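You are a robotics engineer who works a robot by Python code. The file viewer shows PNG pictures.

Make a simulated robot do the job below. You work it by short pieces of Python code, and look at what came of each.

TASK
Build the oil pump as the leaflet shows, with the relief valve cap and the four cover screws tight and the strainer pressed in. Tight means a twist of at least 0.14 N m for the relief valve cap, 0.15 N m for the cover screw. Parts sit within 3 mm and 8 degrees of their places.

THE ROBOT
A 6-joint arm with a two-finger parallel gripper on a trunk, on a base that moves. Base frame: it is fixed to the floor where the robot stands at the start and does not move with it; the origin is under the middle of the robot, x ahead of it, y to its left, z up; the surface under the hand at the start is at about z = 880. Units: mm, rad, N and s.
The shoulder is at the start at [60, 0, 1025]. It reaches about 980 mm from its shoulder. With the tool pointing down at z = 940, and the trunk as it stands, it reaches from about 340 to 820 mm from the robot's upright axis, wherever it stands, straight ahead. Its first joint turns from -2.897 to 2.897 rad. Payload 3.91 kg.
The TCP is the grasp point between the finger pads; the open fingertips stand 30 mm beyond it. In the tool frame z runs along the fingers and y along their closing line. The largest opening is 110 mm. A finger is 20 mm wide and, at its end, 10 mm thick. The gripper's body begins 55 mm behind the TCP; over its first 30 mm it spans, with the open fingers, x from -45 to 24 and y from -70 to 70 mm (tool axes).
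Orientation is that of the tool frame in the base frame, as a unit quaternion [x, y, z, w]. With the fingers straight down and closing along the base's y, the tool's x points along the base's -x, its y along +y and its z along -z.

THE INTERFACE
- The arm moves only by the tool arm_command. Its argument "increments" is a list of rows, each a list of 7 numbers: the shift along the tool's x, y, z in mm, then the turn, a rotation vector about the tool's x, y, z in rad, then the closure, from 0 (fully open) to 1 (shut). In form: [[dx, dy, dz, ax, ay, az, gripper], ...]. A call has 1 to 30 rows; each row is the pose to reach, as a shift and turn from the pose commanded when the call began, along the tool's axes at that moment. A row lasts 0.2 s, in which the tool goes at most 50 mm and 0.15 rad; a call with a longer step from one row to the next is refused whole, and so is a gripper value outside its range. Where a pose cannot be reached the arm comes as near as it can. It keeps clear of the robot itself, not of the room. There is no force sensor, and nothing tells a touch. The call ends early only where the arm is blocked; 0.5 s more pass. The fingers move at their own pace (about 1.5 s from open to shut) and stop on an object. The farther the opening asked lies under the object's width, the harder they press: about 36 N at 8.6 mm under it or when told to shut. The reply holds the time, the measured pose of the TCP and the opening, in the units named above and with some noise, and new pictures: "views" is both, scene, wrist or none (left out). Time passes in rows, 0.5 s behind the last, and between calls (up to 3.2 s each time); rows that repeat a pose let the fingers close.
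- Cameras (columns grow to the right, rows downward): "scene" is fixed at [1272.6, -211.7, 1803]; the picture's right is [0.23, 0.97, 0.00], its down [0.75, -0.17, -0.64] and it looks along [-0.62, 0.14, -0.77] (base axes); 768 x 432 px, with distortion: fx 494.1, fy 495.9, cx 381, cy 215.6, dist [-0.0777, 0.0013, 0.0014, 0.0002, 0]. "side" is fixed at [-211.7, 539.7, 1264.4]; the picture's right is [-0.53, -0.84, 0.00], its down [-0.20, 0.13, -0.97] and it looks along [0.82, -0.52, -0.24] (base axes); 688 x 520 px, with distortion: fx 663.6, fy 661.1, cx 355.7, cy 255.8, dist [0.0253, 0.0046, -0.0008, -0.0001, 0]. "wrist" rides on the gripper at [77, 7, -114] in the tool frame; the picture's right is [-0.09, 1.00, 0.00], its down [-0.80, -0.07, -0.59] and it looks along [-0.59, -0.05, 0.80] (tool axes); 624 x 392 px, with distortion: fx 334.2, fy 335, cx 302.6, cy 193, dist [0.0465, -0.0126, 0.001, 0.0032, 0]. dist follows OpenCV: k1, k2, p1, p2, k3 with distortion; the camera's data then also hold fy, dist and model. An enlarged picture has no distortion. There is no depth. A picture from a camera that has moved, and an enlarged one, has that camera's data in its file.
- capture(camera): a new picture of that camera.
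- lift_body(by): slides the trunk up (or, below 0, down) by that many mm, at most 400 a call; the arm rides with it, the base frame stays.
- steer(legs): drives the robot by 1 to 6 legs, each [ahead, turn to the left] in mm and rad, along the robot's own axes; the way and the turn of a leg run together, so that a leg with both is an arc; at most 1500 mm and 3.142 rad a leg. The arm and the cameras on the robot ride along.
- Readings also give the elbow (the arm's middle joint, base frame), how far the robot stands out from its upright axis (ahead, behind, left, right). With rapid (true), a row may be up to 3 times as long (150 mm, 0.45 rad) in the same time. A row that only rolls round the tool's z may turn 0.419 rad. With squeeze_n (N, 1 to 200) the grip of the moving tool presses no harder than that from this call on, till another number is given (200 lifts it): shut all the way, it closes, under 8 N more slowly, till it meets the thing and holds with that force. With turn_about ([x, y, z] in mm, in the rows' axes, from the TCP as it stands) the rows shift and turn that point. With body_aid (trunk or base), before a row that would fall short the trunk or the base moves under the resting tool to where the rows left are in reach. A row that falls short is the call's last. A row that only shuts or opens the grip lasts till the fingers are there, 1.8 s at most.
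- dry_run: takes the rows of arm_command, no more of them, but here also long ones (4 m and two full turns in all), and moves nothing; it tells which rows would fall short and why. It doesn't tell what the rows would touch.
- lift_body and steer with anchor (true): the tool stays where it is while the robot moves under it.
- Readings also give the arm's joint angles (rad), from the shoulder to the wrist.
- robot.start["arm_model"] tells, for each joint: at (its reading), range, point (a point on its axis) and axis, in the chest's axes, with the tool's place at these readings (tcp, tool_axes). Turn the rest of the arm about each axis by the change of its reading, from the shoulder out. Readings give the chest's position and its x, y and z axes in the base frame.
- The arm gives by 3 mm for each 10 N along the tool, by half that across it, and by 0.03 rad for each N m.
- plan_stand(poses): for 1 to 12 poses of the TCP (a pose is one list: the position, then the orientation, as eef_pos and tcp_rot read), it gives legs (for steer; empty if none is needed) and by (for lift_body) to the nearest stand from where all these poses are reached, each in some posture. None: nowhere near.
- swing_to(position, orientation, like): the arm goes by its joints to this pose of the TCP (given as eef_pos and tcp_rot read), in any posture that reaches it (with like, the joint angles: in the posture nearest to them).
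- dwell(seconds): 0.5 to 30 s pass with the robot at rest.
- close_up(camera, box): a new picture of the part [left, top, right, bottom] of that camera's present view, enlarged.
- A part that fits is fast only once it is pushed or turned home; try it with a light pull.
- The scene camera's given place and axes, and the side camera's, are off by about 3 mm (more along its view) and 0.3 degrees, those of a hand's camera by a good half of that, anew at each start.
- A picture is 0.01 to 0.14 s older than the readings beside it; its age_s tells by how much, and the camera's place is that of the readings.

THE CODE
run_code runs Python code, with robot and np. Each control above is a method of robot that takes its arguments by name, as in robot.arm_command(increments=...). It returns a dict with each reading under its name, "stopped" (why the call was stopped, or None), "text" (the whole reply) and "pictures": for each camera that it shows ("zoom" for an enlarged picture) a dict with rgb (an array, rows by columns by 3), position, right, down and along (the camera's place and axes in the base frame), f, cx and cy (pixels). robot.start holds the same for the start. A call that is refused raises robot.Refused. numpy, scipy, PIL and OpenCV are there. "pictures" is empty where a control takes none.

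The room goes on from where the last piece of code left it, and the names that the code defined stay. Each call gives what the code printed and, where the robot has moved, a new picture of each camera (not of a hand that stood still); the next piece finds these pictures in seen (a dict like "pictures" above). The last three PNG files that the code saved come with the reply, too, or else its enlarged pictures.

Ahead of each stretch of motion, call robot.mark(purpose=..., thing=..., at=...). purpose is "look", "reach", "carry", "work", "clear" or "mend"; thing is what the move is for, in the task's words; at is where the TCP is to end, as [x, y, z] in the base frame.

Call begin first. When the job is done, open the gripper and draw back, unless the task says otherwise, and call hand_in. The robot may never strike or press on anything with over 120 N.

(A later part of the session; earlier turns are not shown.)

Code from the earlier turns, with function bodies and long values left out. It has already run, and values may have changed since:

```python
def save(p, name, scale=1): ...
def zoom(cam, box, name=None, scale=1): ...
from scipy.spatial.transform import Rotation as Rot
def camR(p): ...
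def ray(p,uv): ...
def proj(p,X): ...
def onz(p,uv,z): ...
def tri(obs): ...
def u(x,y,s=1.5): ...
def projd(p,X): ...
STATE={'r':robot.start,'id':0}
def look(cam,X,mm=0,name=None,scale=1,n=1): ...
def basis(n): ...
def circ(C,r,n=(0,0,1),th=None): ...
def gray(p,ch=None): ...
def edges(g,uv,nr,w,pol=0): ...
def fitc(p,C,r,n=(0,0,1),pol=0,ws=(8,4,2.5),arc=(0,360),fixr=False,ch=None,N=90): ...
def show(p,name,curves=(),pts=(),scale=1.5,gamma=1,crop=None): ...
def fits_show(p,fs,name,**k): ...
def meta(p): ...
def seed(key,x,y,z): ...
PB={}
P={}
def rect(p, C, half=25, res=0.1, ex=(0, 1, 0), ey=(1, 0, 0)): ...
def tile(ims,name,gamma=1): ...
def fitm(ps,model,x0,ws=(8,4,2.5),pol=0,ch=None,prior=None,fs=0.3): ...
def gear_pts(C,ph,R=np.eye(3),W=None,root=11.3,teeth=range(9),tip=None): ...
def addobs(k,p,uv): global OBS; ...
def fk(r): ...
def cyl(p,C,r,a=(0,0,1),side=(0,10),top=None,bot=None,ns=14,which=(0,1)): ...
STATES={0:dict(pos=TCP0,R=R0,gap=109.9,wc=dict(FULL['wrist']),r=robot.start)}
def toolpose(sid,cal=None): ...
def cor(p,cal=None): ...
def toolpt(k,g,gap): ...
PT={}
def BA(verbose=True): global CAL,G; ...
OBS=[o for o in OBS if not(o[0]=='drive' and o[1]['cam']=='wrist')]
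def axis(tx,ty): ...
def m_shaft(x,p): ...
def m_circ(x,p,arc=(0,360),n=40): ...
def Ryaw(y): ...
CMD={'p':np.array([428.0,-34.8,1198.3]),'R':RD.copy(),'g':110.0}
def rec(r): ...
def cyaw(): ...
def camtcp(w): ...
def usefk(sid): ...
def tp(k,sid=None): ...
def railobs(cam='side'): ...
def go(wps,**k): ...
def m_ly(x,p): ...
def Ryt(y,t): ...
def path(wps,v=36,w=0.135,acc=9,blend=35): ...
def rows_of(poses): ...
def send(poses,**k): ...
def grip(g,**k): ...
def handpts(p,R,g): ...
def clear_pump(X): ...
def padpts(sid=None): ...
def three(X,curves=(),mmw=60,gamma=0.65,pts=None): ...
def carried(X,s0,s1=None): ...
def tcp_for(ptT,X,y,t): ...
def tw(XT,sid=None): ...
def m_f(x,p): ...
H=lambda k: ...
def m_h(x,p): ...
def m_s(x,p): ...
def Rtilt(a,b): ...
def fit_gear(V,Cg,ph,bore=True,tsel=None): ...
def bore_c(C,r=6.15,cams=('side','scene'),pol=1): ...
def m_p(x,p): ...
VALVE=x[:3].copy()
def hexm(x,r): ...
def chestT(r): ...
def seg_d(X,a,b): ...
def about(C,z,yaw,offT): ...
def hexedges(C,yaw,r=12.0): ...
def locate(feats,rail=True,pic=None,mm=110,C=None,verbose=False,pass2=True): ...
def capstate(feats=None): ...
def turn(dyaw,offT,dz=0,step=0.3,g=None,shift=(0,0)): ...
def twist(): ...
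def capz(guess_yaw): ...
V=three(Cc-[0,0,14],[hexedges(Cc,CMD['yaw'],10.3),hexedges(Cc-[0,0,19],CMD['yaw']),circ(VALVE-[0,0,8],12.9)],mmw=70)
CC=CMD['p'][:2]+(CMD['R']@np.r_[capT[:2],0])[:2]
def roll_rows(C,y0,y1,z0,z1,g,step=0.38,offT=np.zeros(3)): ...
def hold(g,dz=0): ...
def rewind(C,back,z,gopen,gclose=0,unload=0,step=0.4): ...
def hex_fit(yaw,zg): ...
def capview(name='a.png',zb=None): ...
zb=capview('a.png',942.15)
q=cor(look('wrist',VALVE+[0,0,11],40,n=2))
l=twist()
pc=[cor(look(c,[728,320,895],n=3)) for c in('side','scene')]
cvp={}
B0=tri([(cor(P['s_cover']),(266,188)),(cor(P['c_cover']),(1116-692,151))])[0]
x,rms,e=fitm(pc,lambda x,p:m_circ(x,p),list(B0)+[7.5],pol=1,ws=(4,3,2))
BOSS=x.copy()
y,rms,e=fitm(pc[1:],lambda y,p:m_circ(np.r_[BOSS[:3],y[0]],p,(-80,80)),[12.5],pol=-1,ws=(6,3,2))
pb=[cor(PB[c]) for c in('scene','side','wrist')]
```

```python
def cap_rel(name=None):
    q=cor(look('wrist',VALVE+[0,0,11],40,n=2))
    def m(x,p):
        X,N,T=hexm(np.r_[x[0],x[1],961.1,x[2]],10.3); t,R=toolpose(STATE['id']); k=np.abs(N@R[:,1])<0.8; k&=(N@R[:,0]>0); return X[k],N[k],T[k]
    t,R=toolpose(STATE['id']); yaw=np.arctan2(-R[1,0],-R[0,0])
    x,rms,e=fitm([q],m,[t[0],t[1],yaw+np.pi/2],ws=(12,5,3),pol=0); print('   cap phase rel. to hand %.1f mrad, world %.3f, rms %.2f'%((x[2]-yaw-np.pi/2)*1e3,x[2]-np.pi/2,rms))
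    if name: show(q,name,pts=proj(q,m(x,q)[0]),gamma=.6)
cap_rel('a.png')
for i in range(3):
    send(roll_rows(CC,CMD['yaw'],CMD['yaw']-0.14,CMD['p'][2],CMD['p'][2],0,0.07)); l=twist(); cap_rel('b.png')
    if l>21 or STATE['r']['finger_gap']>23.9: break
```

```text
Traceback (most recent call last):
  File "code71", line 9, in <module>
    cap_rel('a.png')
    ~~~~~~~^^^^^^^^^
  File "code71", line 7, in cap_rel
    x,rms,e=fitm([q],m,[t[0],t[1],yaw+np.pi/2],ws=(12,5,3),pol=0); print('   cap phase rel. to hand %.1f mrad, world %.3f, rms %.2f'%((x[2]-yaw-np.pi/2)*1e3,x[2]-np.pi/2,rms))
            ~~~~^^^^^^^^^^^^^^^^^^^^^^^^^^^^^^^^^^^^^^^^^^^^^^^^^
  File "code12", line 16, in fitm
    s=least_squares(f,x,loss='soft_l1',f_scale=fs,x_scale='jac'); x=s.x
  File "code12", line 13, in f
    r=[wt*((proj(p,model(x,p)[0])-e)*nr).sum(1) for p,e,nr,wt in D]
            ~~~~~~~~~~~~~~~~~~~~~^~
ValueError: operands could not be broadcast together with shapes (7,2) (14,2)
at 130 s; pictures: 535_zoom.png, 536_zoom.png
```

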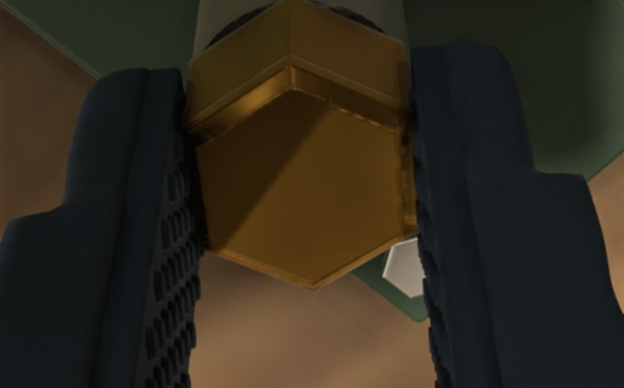

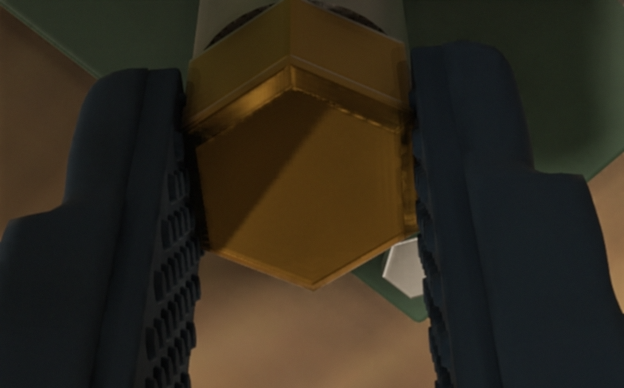

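```python
def cap_rel(name=None,q=None,ztop=961.1):
    q=q or cor(look('wrist',VALVE+[0,0,11],40,n=2)); t,R=toolpose(q['sid']); yaw=np.arctan2(-R[1,0],-R[0,0])
    N0=hexm(np.r_[0,0,0,yaw+np.pi/2],10)[1]; near=(np.abs(N0@R[:,1])<0.8)&(N0@R[:,0]>0); far=(np.abs(N0@R[:,1])<0.8)&(N0@R[:,0]<0)
    def m(x,p):
        A=hexm(np.r_[x[0],x[1],ztop,x[2]],10.3); B=hexm(np.r_[x[0],x[1],ztop-1.7,x[2]],x[3])
        return [np.r_[a[near],b[far]] for a,b in zip(A,B)]
    x,rms,e=fitm([q],m,[t[0],t[1],yaw+np.pi/2,11.9],ws=(12,6,3),pol=0); print('   cap phase rel. to hand %.1f mrad, world %.3f, rms %.2f'%((x[2]-yaw-np.pi/2)*1e3,x[2]-np.pi/2,rms),x)
    if name: show(q,name,pts=proj(q,m(x,q)[0]),gamma=.6)
cap_rel('a.png')
cap_rel('b.png',cor(V['wrist']),964.3)
```

```text
cap phase rel. to hand -6.6 mrad, world -0.717, rms 0.40 [ 571.37 -138.81    0.85   12.22]
   cap phase rel. to hand 4.0 mrad, world 2.990, rms 0.76 [ 572.01 -138.41    4.56   11.75]
at 130 s; pictures: a.png, b.png
```

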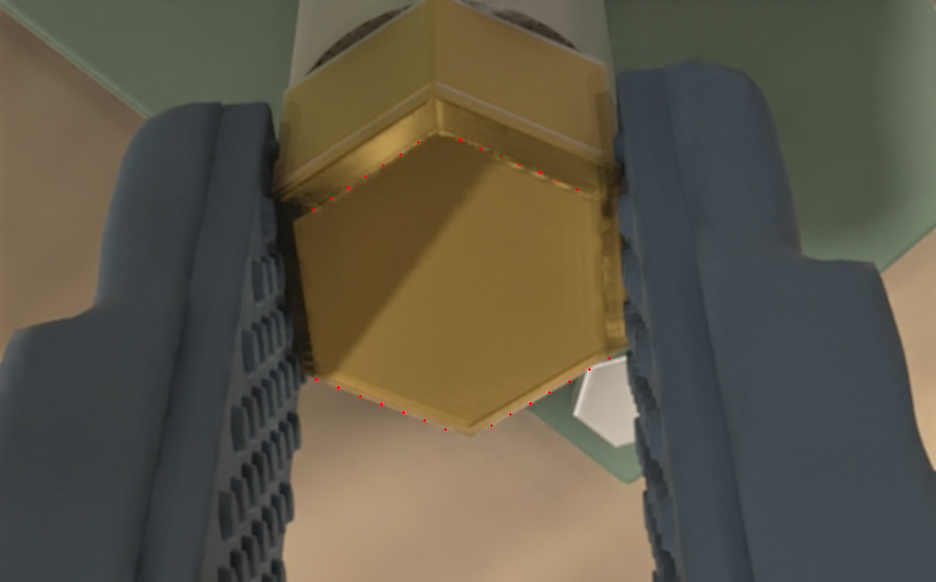

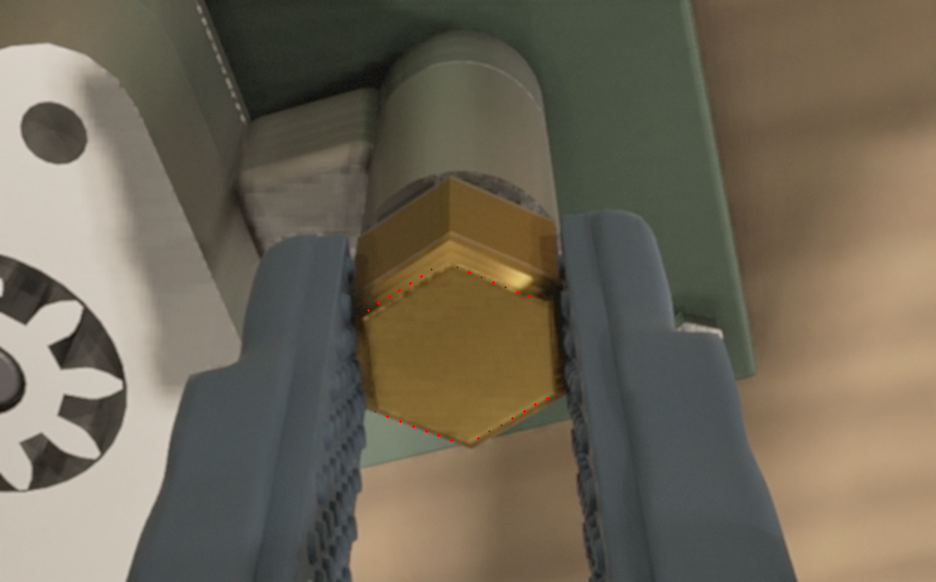

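```python
for i in range(3):
    send(roll_rows(CC,CMD['yaw'],CMD['yaw']-0.14,CMD['p'][2],CMD['p'][2],0,0.07)); l=twist(); cap_rel('b.png')
    if l>21 or STATE['r']['finger_gap']>23.9: break
capview('a.png',942.1)
```

```text
#63 t=130.4 pos [ 570.4 -139.1  977.5] err [1.06 0.55 0.14] rot err mrad [ 0.14 -4.47 25.33] gap 24.0 j7 0.393 stopped None
   twist lag (fk) mrad 28.0
   cap phase rel. to hand 96.4 mrad, world -0.740, rms 0.43 [ 570.12 -139.59    0.83   11.21]
   cap bottom z 942.30  dphase 2.7 deg rms 0.33
at 130 s; pictures: scene, wrist, side, b.png, a.png
```

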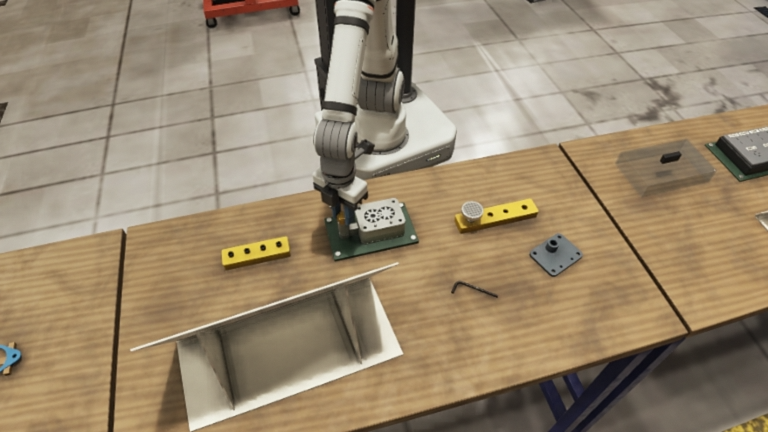

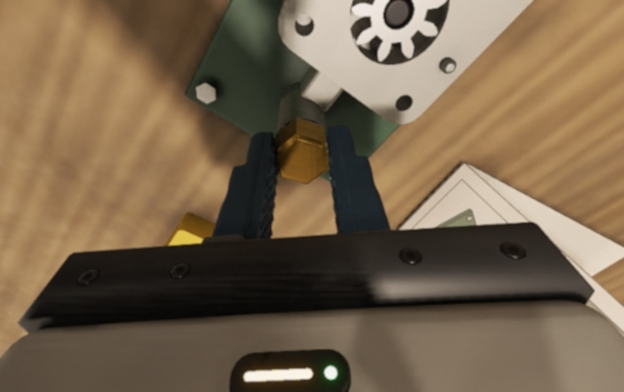

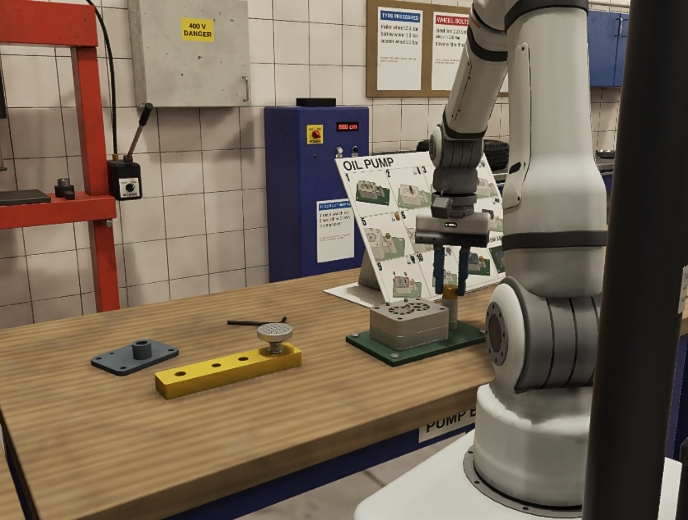

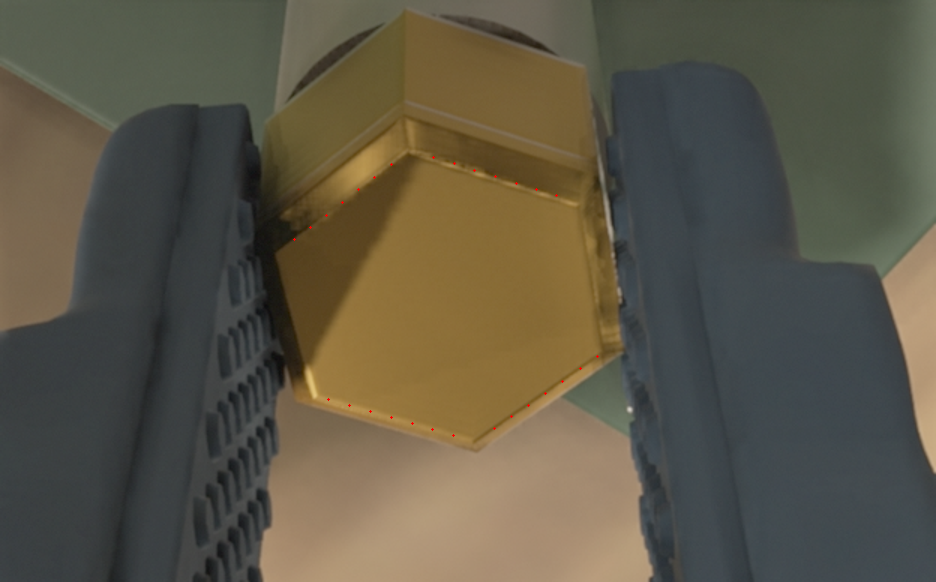

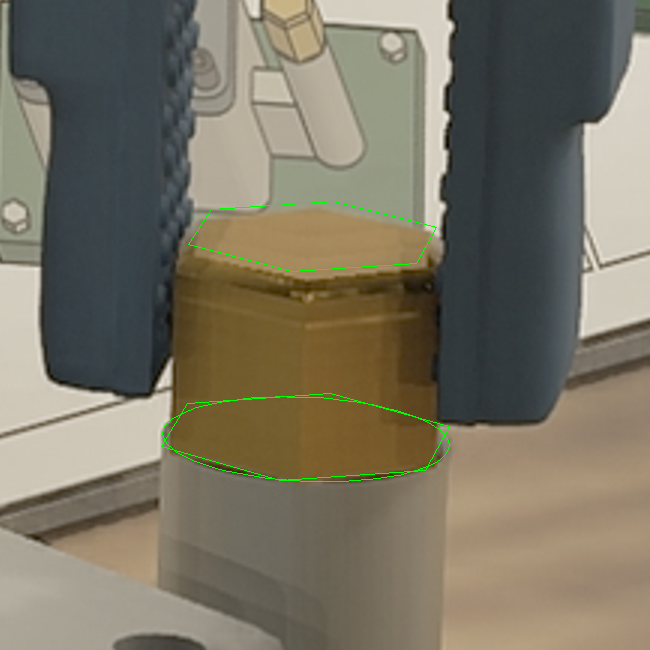

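```python
CMD['p']=CMD['p']+[2.0,0.7,0.3]   # bookkeeping: measured bias since the drive
Hc=np.array([cvp[k] for k in('cA','cB','cC','cD')]); ey=(Hc[1]+Hc[2]-Hc[0]-Hc[3]); YCV=float(np.arctan2(-ey[0],ey[1])); CV0=Hc.mean(0)
Hb=np.array([PT[k] for k in 'ABCD']); ey=(Hb[1]+Hb[2]-Hb[0]-Hb[3]); YB=float(np.arctan2(-ey[0],ey[1])); BD0=Hb.mean(0)
Rz=lambda a:Rot.from_euler('z',a).as_matrix()
print(np.degrees([YCV,YB]),CV0,BD0,(B0-CV0)@Rz(YCV),(cvp['cd1']-CV0)@Rz(YCV),(cvp['cd2']-CV0)@Rz(YCV))
GB=CV0+Rz(YCV)@[-16,0,0]; GB[2]=921.3; print(GB)
robot.mark(purpose='clear',thing='relief valve cap',at=[571.5,-139.0,1005])
pp=[(CMD['p'],Ryaw(CMD['yaw']+0.1),38,CMD['yaw']+0.1,0.)]; send(pp)
robot.mark(purpose='reach',thing='pump cover',at=[float(v) for v in GB])
go([(CMD['p']+[1,3,34],CMD['yaw']+0.05,38,20),(GB+[-3,-10,62],YCV,40),(GB+[0,0,28],YCV,40,14),(GB+[0,0,-0.3],YCV,40,8)],blend=25)
HC=lambda k:(cvp[k],4.4,(0,360),1)
locate([HC('cA'),HC('cB'),HC('cC'),HC('cD')],C=CV0,mm=100)
t,R=toolpose(STATE['id']); print('boss in tool',(np.r_[GB[:2],910]-t)@R)
V=three(np.r_[GB[:2],900],[circ(np.r_[GB[:2],910.1],12.5)]+[circ(v,4.4 if len(k)==2 else 3.3) for k,v in cvp.items()],mmw=100)
```

```text
[21.25  1.88] [732.84 321.43 888.1 ] [568.76 -55.04 938.11] [-16.42  -0.62  22.08] [ 30.96 -17.99  -0.  ] [30.98 18.   -0.  ]
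[717.93 315.63 921.3 ]
#64 t=131.2 pos [ 570.4 -139.   977.2] err [-0.94 -0.05 -0.46] rot err mrad [0.75 1.86 1.51] gap 38.3 j7 0.318 stopped None
#65 t=136.3 pos [717.5 315.1 920. ] err [-0.43 -0.53 -1.  ] rot err mrad [-8.23  0.49  1.09] gap 39.4 j7 0.168 stopped None
   fk [716.34 314.53 920.18] fk-cmd [-1.58 -1.1  -0.82]
locate wwssss cost 2.2 pos [717.03 315.88 920.41] pos-cmd [-0.9   0.25 -0.59] rot-cmd [-5.23  1.41 -1.26]
boss in tool [-0.78 -0.51 10.41]
at 136 s; pictures: scene, wrist, side, a.png, b.png, c.png
```

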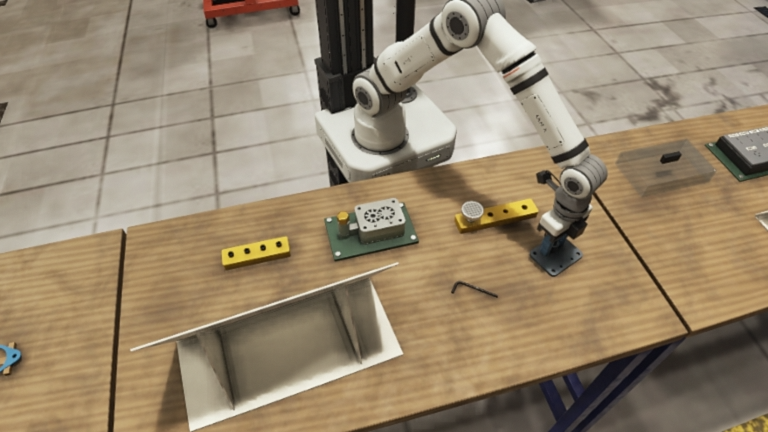

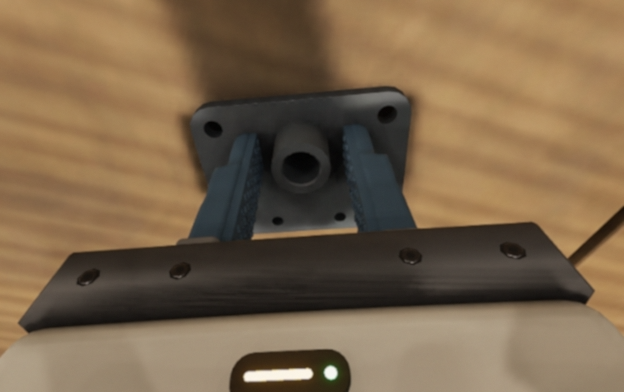

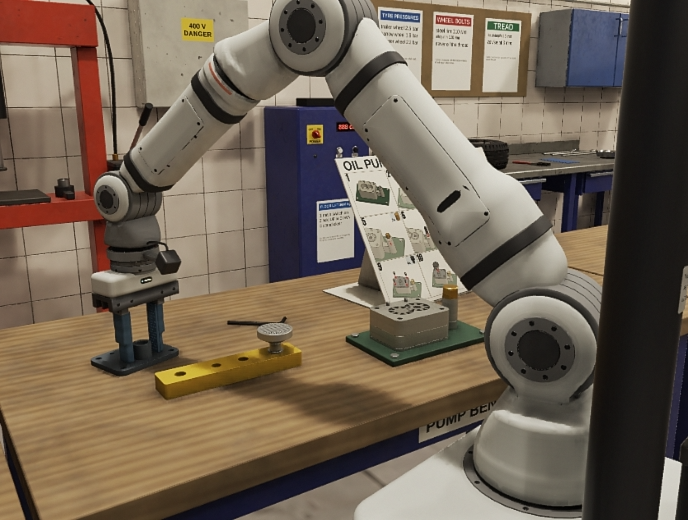

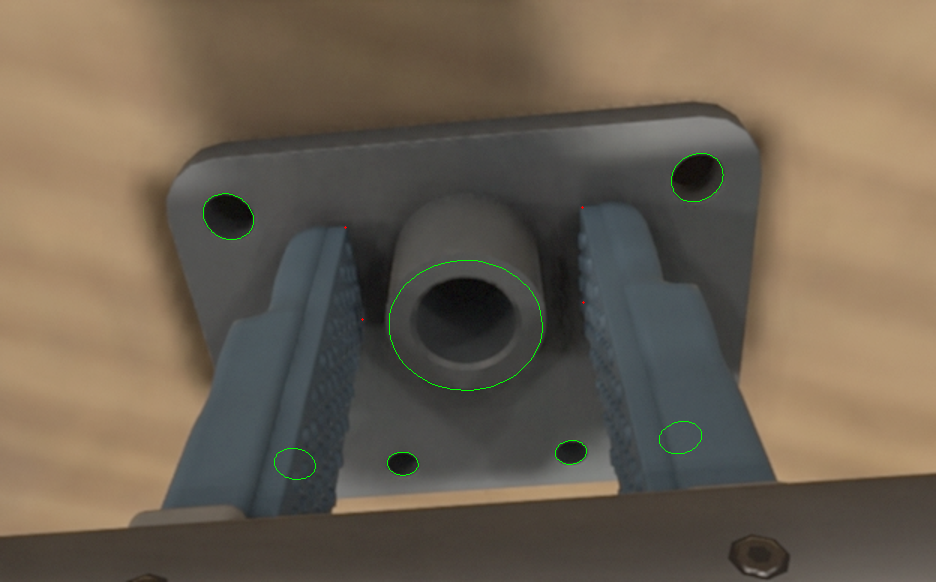

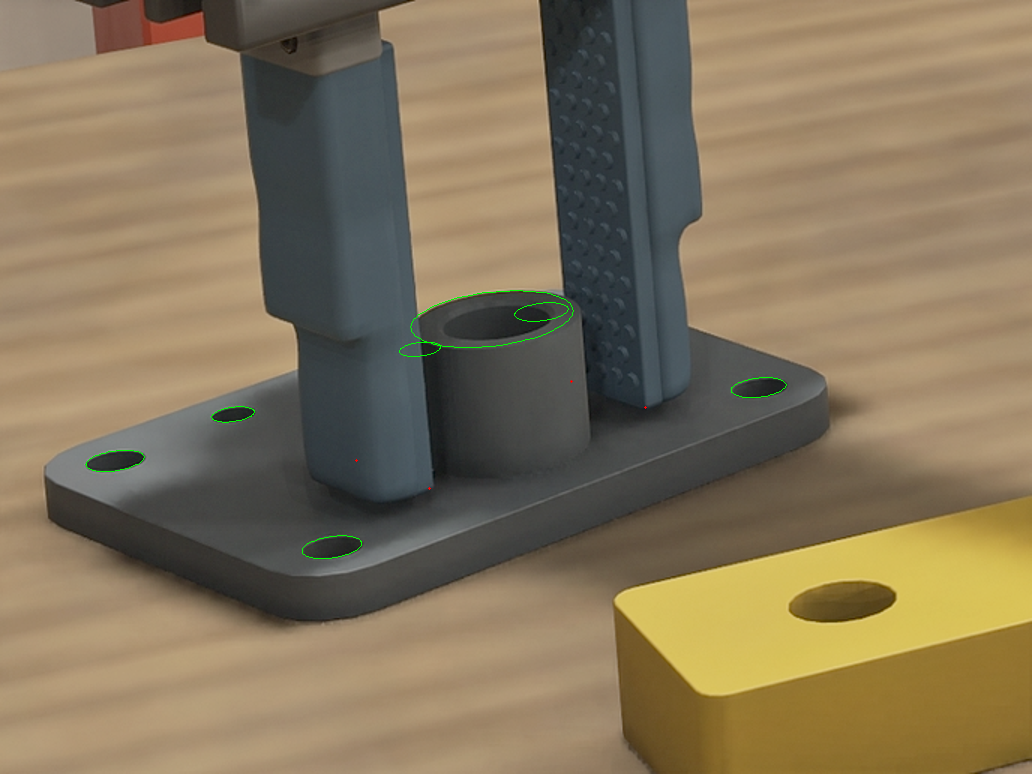

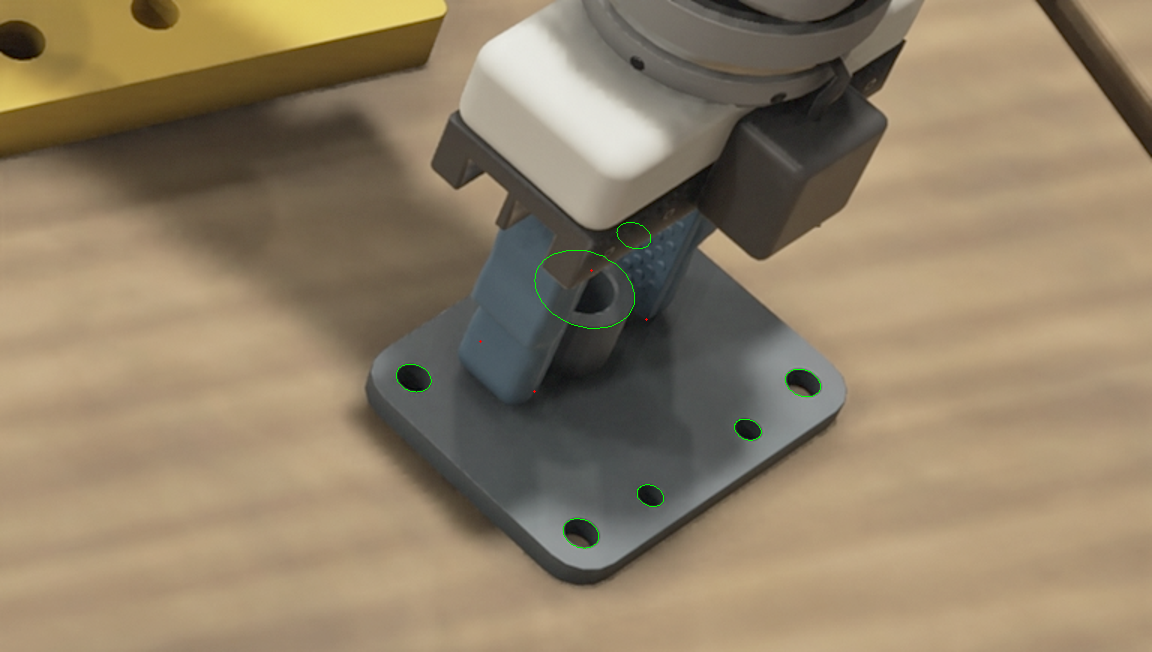

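```python
p1=CMD['p']+[0.3,-0.6,0.3]
send([(p1,CMD['R'],40,YCV,0.),(p1,CMD['R'],0,YCV,0.)])
if STATE['r']['finger_gap']>26: grip(0)
SG=STATE['id']; locate([]); t,R=toolpose(SG); cvT=(CV0-t)@R; print(cvT)
BT=BD0+Rz(YB)@[-16.5,0,0]; robot.mark(purpose='carry',thing='pump cover',at=[float(BT[0]),float(BT[1]),978.5])
tgt=np.r_[(BD0-Ryaw(YB)@np.r_[cvT[0],0,0])[:2],986.5]
go([(p1+[-2,-4,45],YCV,0,16),([660,190,1008],YCV-0.1,0,30),(tgt+[1,6,20],YB,0,30),(tgt,YB,0,7)],blend=30)
LOC={'A':(-29,-41,4.4),'B':(-29,41,4.4),'C':(29,41,4.4),'D':(29,-41,4.4),'d1':(31,-18,3.3),'d2':(31,18,3.3)}
def cover_fit(C,yaw,sel={'scene':['C','D','d1','d2'],'side':['B','A','C'],'wrist':['A','B']},names='abc'):
    Vv={c:cor(look(c,C,100 if c=='wrist' else 0,n=2)) for c in sel}
    def m(x,p):
        R=Rtilt(x[4],x[5])@Rz(x[3]); X=[];N=[];T=[]
        for k in sel[p['cam']]:
            a,b,r_=LOC[k]; th=np.linspace(0,2*np.pi,30,endpoint=False); E=np.stack([np.cos(th),np.sin(th),0*th],1)@R.T
            X.append(x[:3]+R@[a,b,0]+r_*E);N.append(E);T.append(np.cross(R[:,2],E))
        return np.concatenate(X),np.concatenate(N),np.concatenate(T)
    x,rms,e=fitm(list(Vv.values()),m,list(C)+[yaw,0,0],ws=(10,6,3,2),pol=1)
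    print('cover',x[:3],'off',x[:2]-BD0[:2],'dyaw deg %.2f'%np.degrees(x[3]-YB),'lean mrad',x[4:]*1e3,'rms %.2f'%rms)
    for c,nm in zip(Vv,names): show(Vv[c],nm+'.png',pts=proj(Vv[c],m(x,Vv[c])[0]),gamma=.6)
    return x
locate([]); xcv=cover_fit(tw(cvT),YB)
```

```text
#66 t=137.1 pos [717.3 314.2 920.4] err [-0.93 -0.83 -0.9 ] rot err mrad [-6.26  0.86  1.09] gap 25.5 j7 0.164 stopped None
locate ssss cost 1.9 pos [717.25 315.2  921.02] pos-cmd [-0.97  0.17 -0.28] rot-cmd [-3.78  1.98 -0.09]
[-16.89   0.25  32.87]
#67 t=141.9 pos [549.8 -55.4 987.1] err [-2.08  0.2   0.6 ] rot err mrad [-4.1   5.93  3.21] gap 25.6 j7 -0.272 stopped None
   fk [550.2  -57.13 987.31] fk-cmd [-1.68 -1.53  0.81]
locate ssss cost 1.5 pos [551.47 -56.04 987.31] pos-cmd [-0.41 -0.44  0.81] rot-cmd [-3.52  5.57  4.67]
cover [568.17 -55.47 954.46] off [-0.59 -0.43] dyaw deg 0.54 lean mrad [1.79 0.59] rms 0.17
at 142 s; pictures: scene, wrist, side, a.png, b.png, c.png
```

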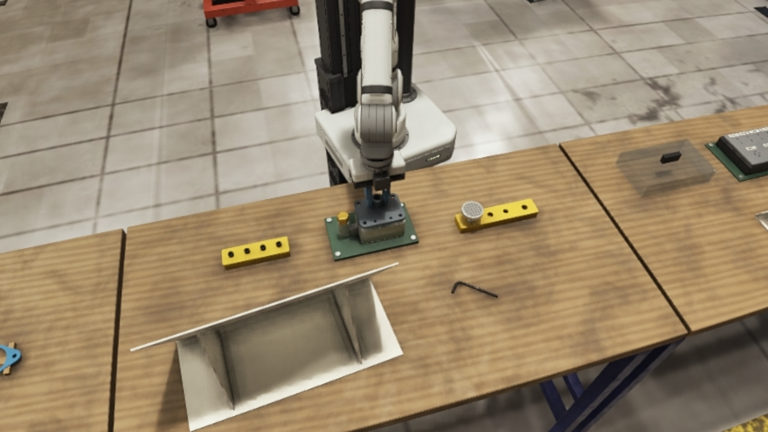

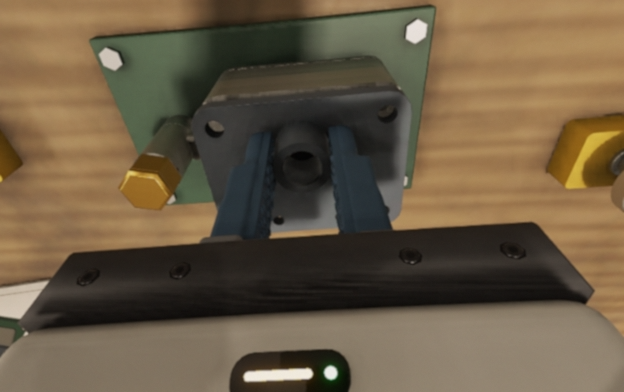

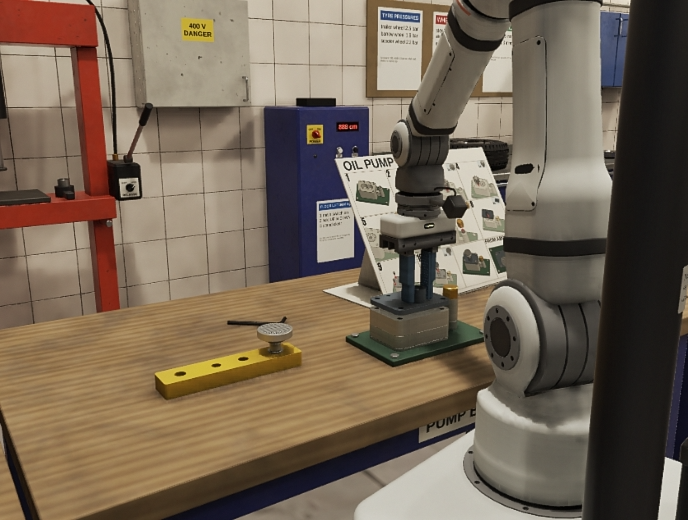

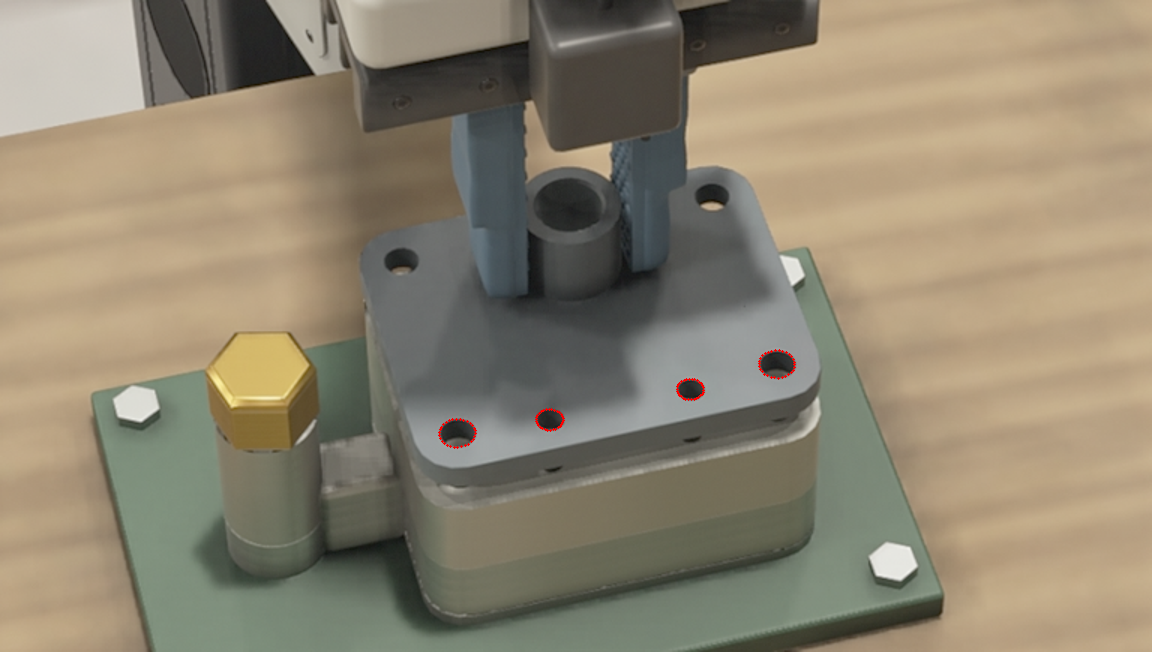

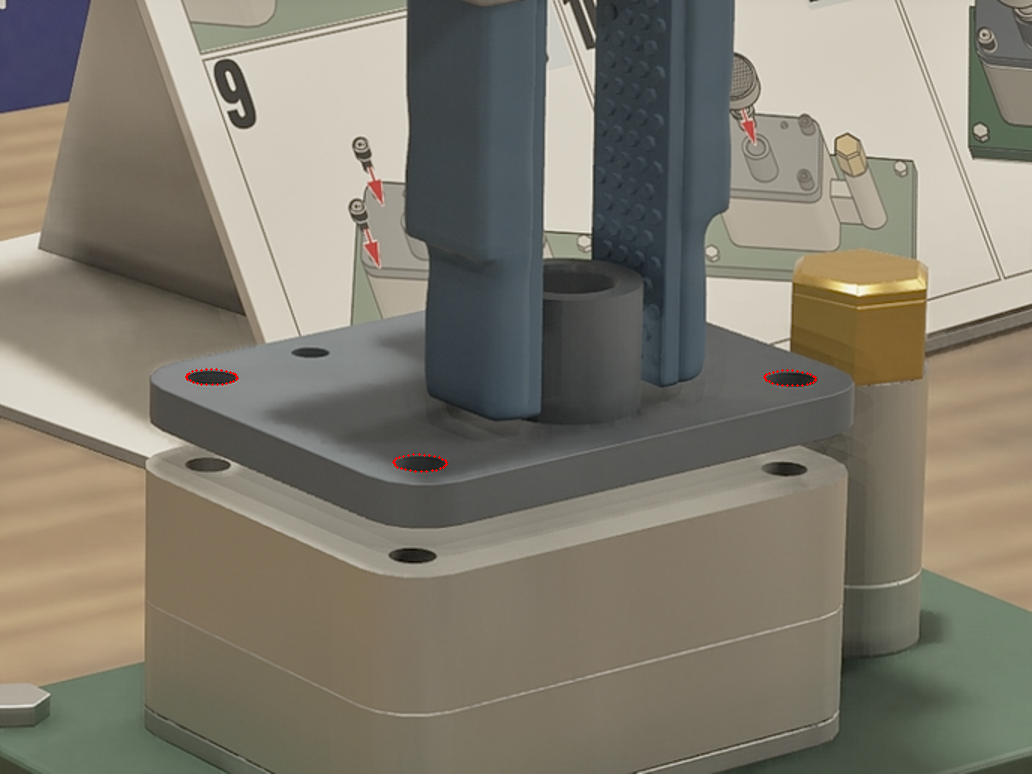

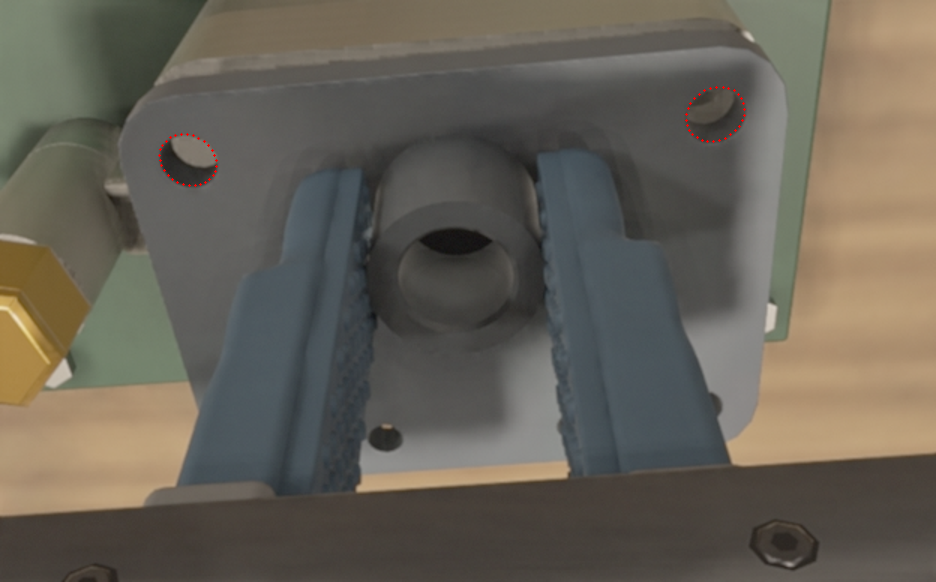

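```python
p0=CMD['p'].copy(); yy=YB-0.0085
send([(p0+[0.55,0.55,dz],Ryaw(yy),0,yy,0.) for dz in(-0.8,-2.5,-4.8,-7.2,-9.0,-10.0)])
locate([]); xcv=cover_fit(np.r_[BD0[:2],946.2],YB)
```

```text
#68 t=143.4 pos [552.  -54.9 977.8] err [-0.43  0.15  1.3 ] rot err mrad [-6.   -0.07  3.72] gap 25.6 j7 -0.264 stopped None
locate  cost 0.0 pos [550.43 -56.9  978.33] pos-cmd [-2.   -1.86  1.83] rot-cmd [-3.24  1.01  3.67]
cover [569.17 -55.17 945.99] off [ 0.41 -0.13] dyaw deg -0.02 lean mrad [-2.09 -0.7 ] rms 0.24
at 143 s; pictures: scene, wrist, side, a.png, b.png, c.png
```

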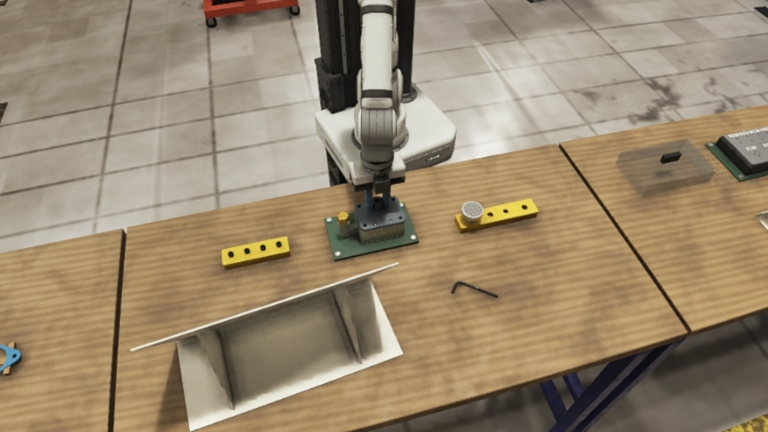

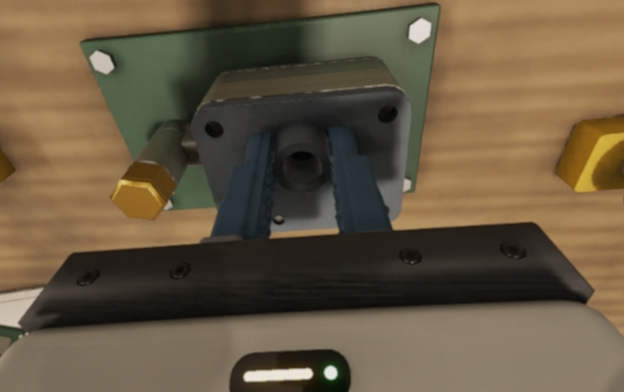

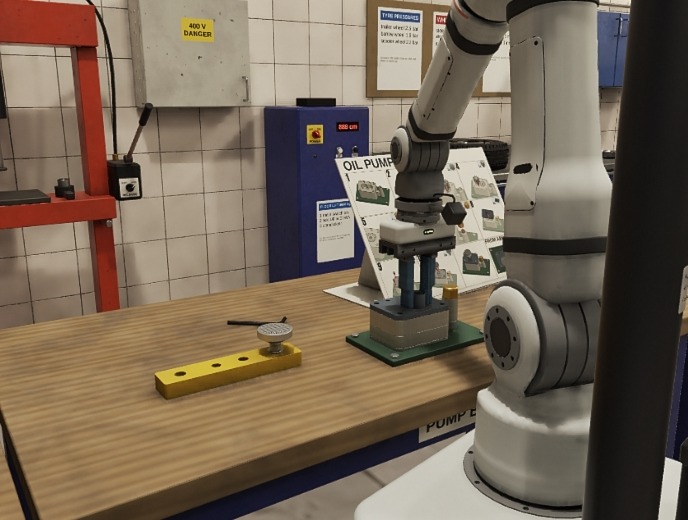

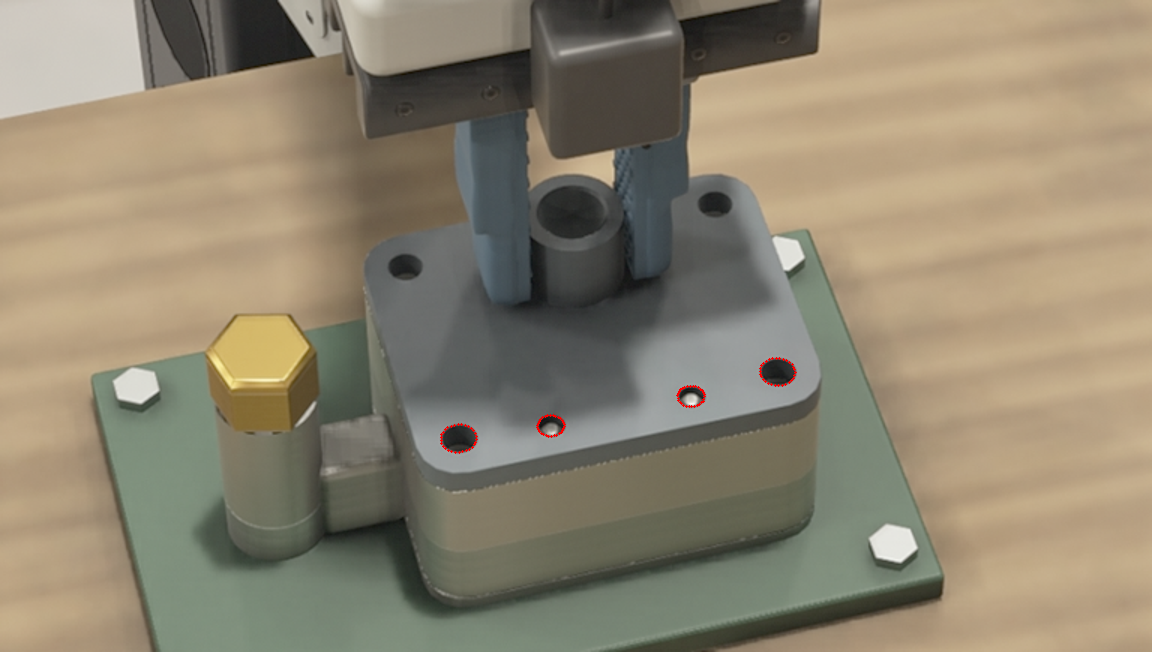

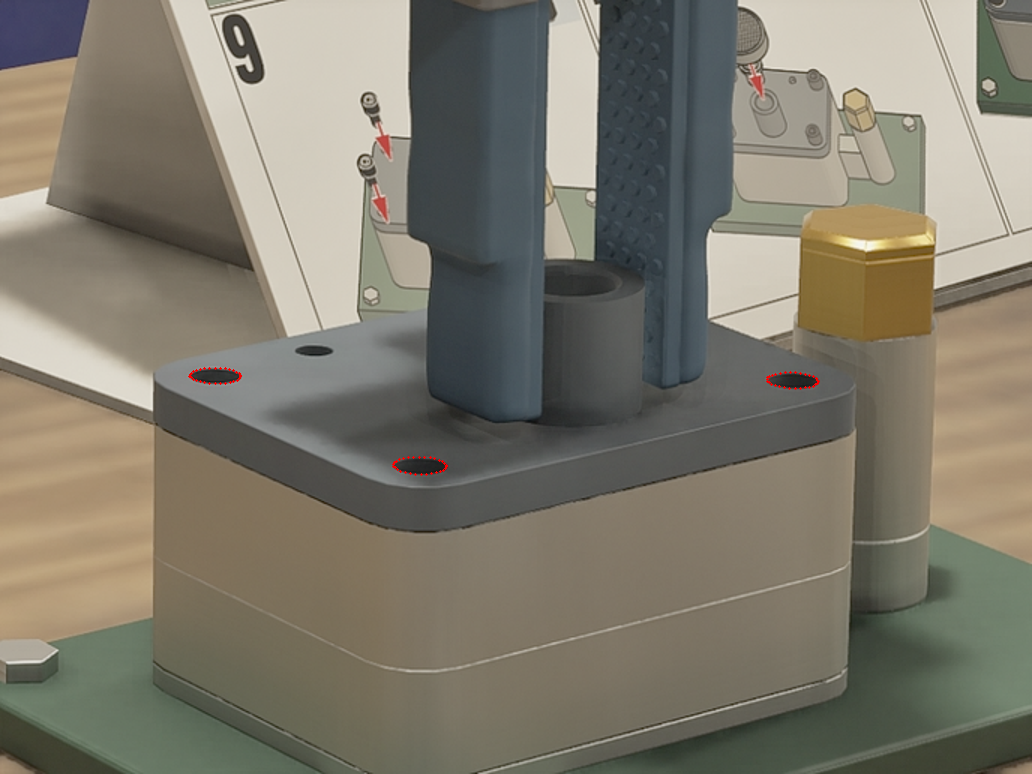

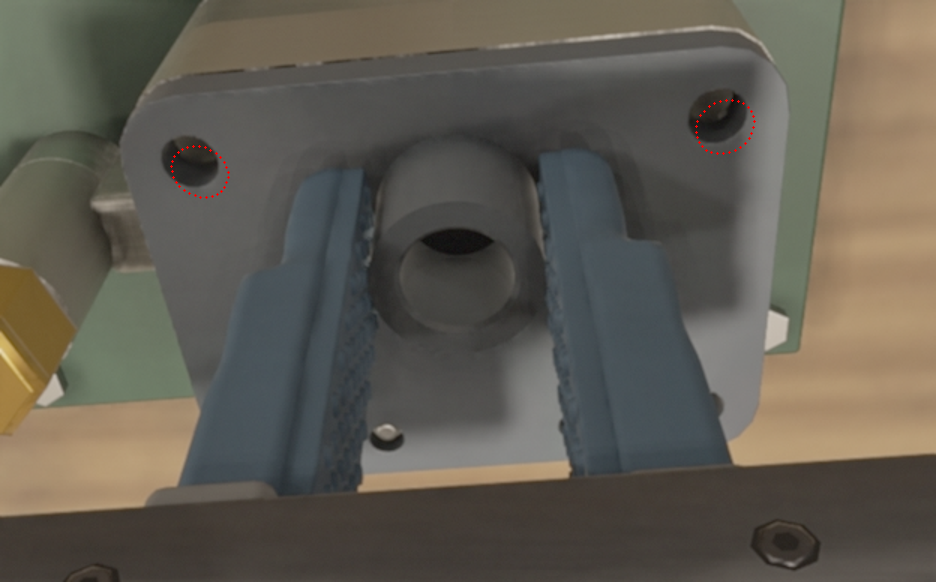

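```python
FKOFF=np.array([1.1,1.3,0.2])
def usefk(sid):
    s=STATES[sid]; T=fk(s['r']); s.setdefault('read',s['pos'].copy()); s['pos']=T[:3,3]+FKOFF; s['R']=T[:3,:3]
robot.mark(purpose='clear',thing='pump cover',at=[552.3,-55.6,1010])
send([hold(0,1.2),hold(40,1.2)])
xcv=cover_fit(np.r_[BD0[:2],946.1],YB,sel={'scene':['C','D','d1','d2','A','B'],'side':['B','A','C']},names='ab')
CH={k:xcv[:3]+Rz(xcv[3])@[v[0],v[1],0] for k,v in LOC.items()}; print(CH)
SC=[PT['sc%d'%i].copy() for i in(1,2,3,4)]
def to_screw(i,yaw,lift):
    G_=np.r_[SC[i][:2],933.2]
    robot.mark(purpose='reach',thing='cover screw %d'%(i+1),at=[float(v) for v in G_])
    y0=CMD['yaw']
    return path([(np.r_[CMD['p'][:2]+[0,-2],lift],y0+0.08*(yaw-y0),CMD['g'],22),([G_[0]-4,G_[1]+60,lift-4],y0+0.75*(yaw-y0),24),(G_+[0,0,28],yaw,23,24),(G_,yaw,23,7)],w=WROLL,blend=22)
WROLL=0.3
pp=to_screw(0,1.9,1014); print(len(pp))
try: send(pp)
except robot.Refused as e:
    print('refused',e); WROLL=0.14; pp=to_screw(0,1.9,1014); send(pp)
def head_fit(C,name=None,mm=45):
    q=cor(look('wrist',C,mm,n=2)); z=C[2]
    def m(x,p): return cyl(p,[x[0],x[1],z],6.45,side=(1,7),top=(0.3,6.25),bot=(8,6.45))
    x,rms,e=fitm([q],m,C[:2],pol=1,ws=(24,8,3,2),ch=(1,0,0)); t,R=toolpose(STATE['id']); hT=(np.r_[x,z]-t)@R
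    print('head',x,'rms %.2f'%rms,'in tool',hT)
    if name: show(q,name,pts=proj(q,m(x,q)[0]),gamma=.6)
    return np.r_[x,z],hT
hw,hT=head_fit(SC[0],'c.png')
```

```text
#69 t=144.2 pos [552.4 -55.3 977.5] err [-0.03 -0.25 -0.2 ] rot err mrad [-6.02  1.93  3.72] gap 40.6 j7 -0.262 stopped None
cover [569.14 -55.07 945.92] off [ 0.38 -0.02] dyaw deg -0.06 lean mrad [ 0.63 -0.68] rms 0.14
{'A': array([541.46, -96.97, 945.92]), 'B': array([538.86, -15.01, 945.92]), 'C': array([596.83, -13.17, 945.92]), 'D': array([599.43, -95.12, 945.92]), 'd1': array([600.7 , -72.07, 945.92]), 'd2': array([599.56, -36.09, 945.92])}
16
refused row 4 steps farther than a row can; nothing moved
#70 t=148.9 pos [ 576.9 -292.5  933.8] err [ 0.35 -1.59  0.6 ] rot err mrad [5.58 0.93 1.79] gap 23.5 j7 -2.634 stopped None
head [ 577.04 -290.84] rms 0.46 in tool [-0.33  0.19 23.79]
at 149 s; pictures: scene, wrist, side, a.png, b.png, c.png
```

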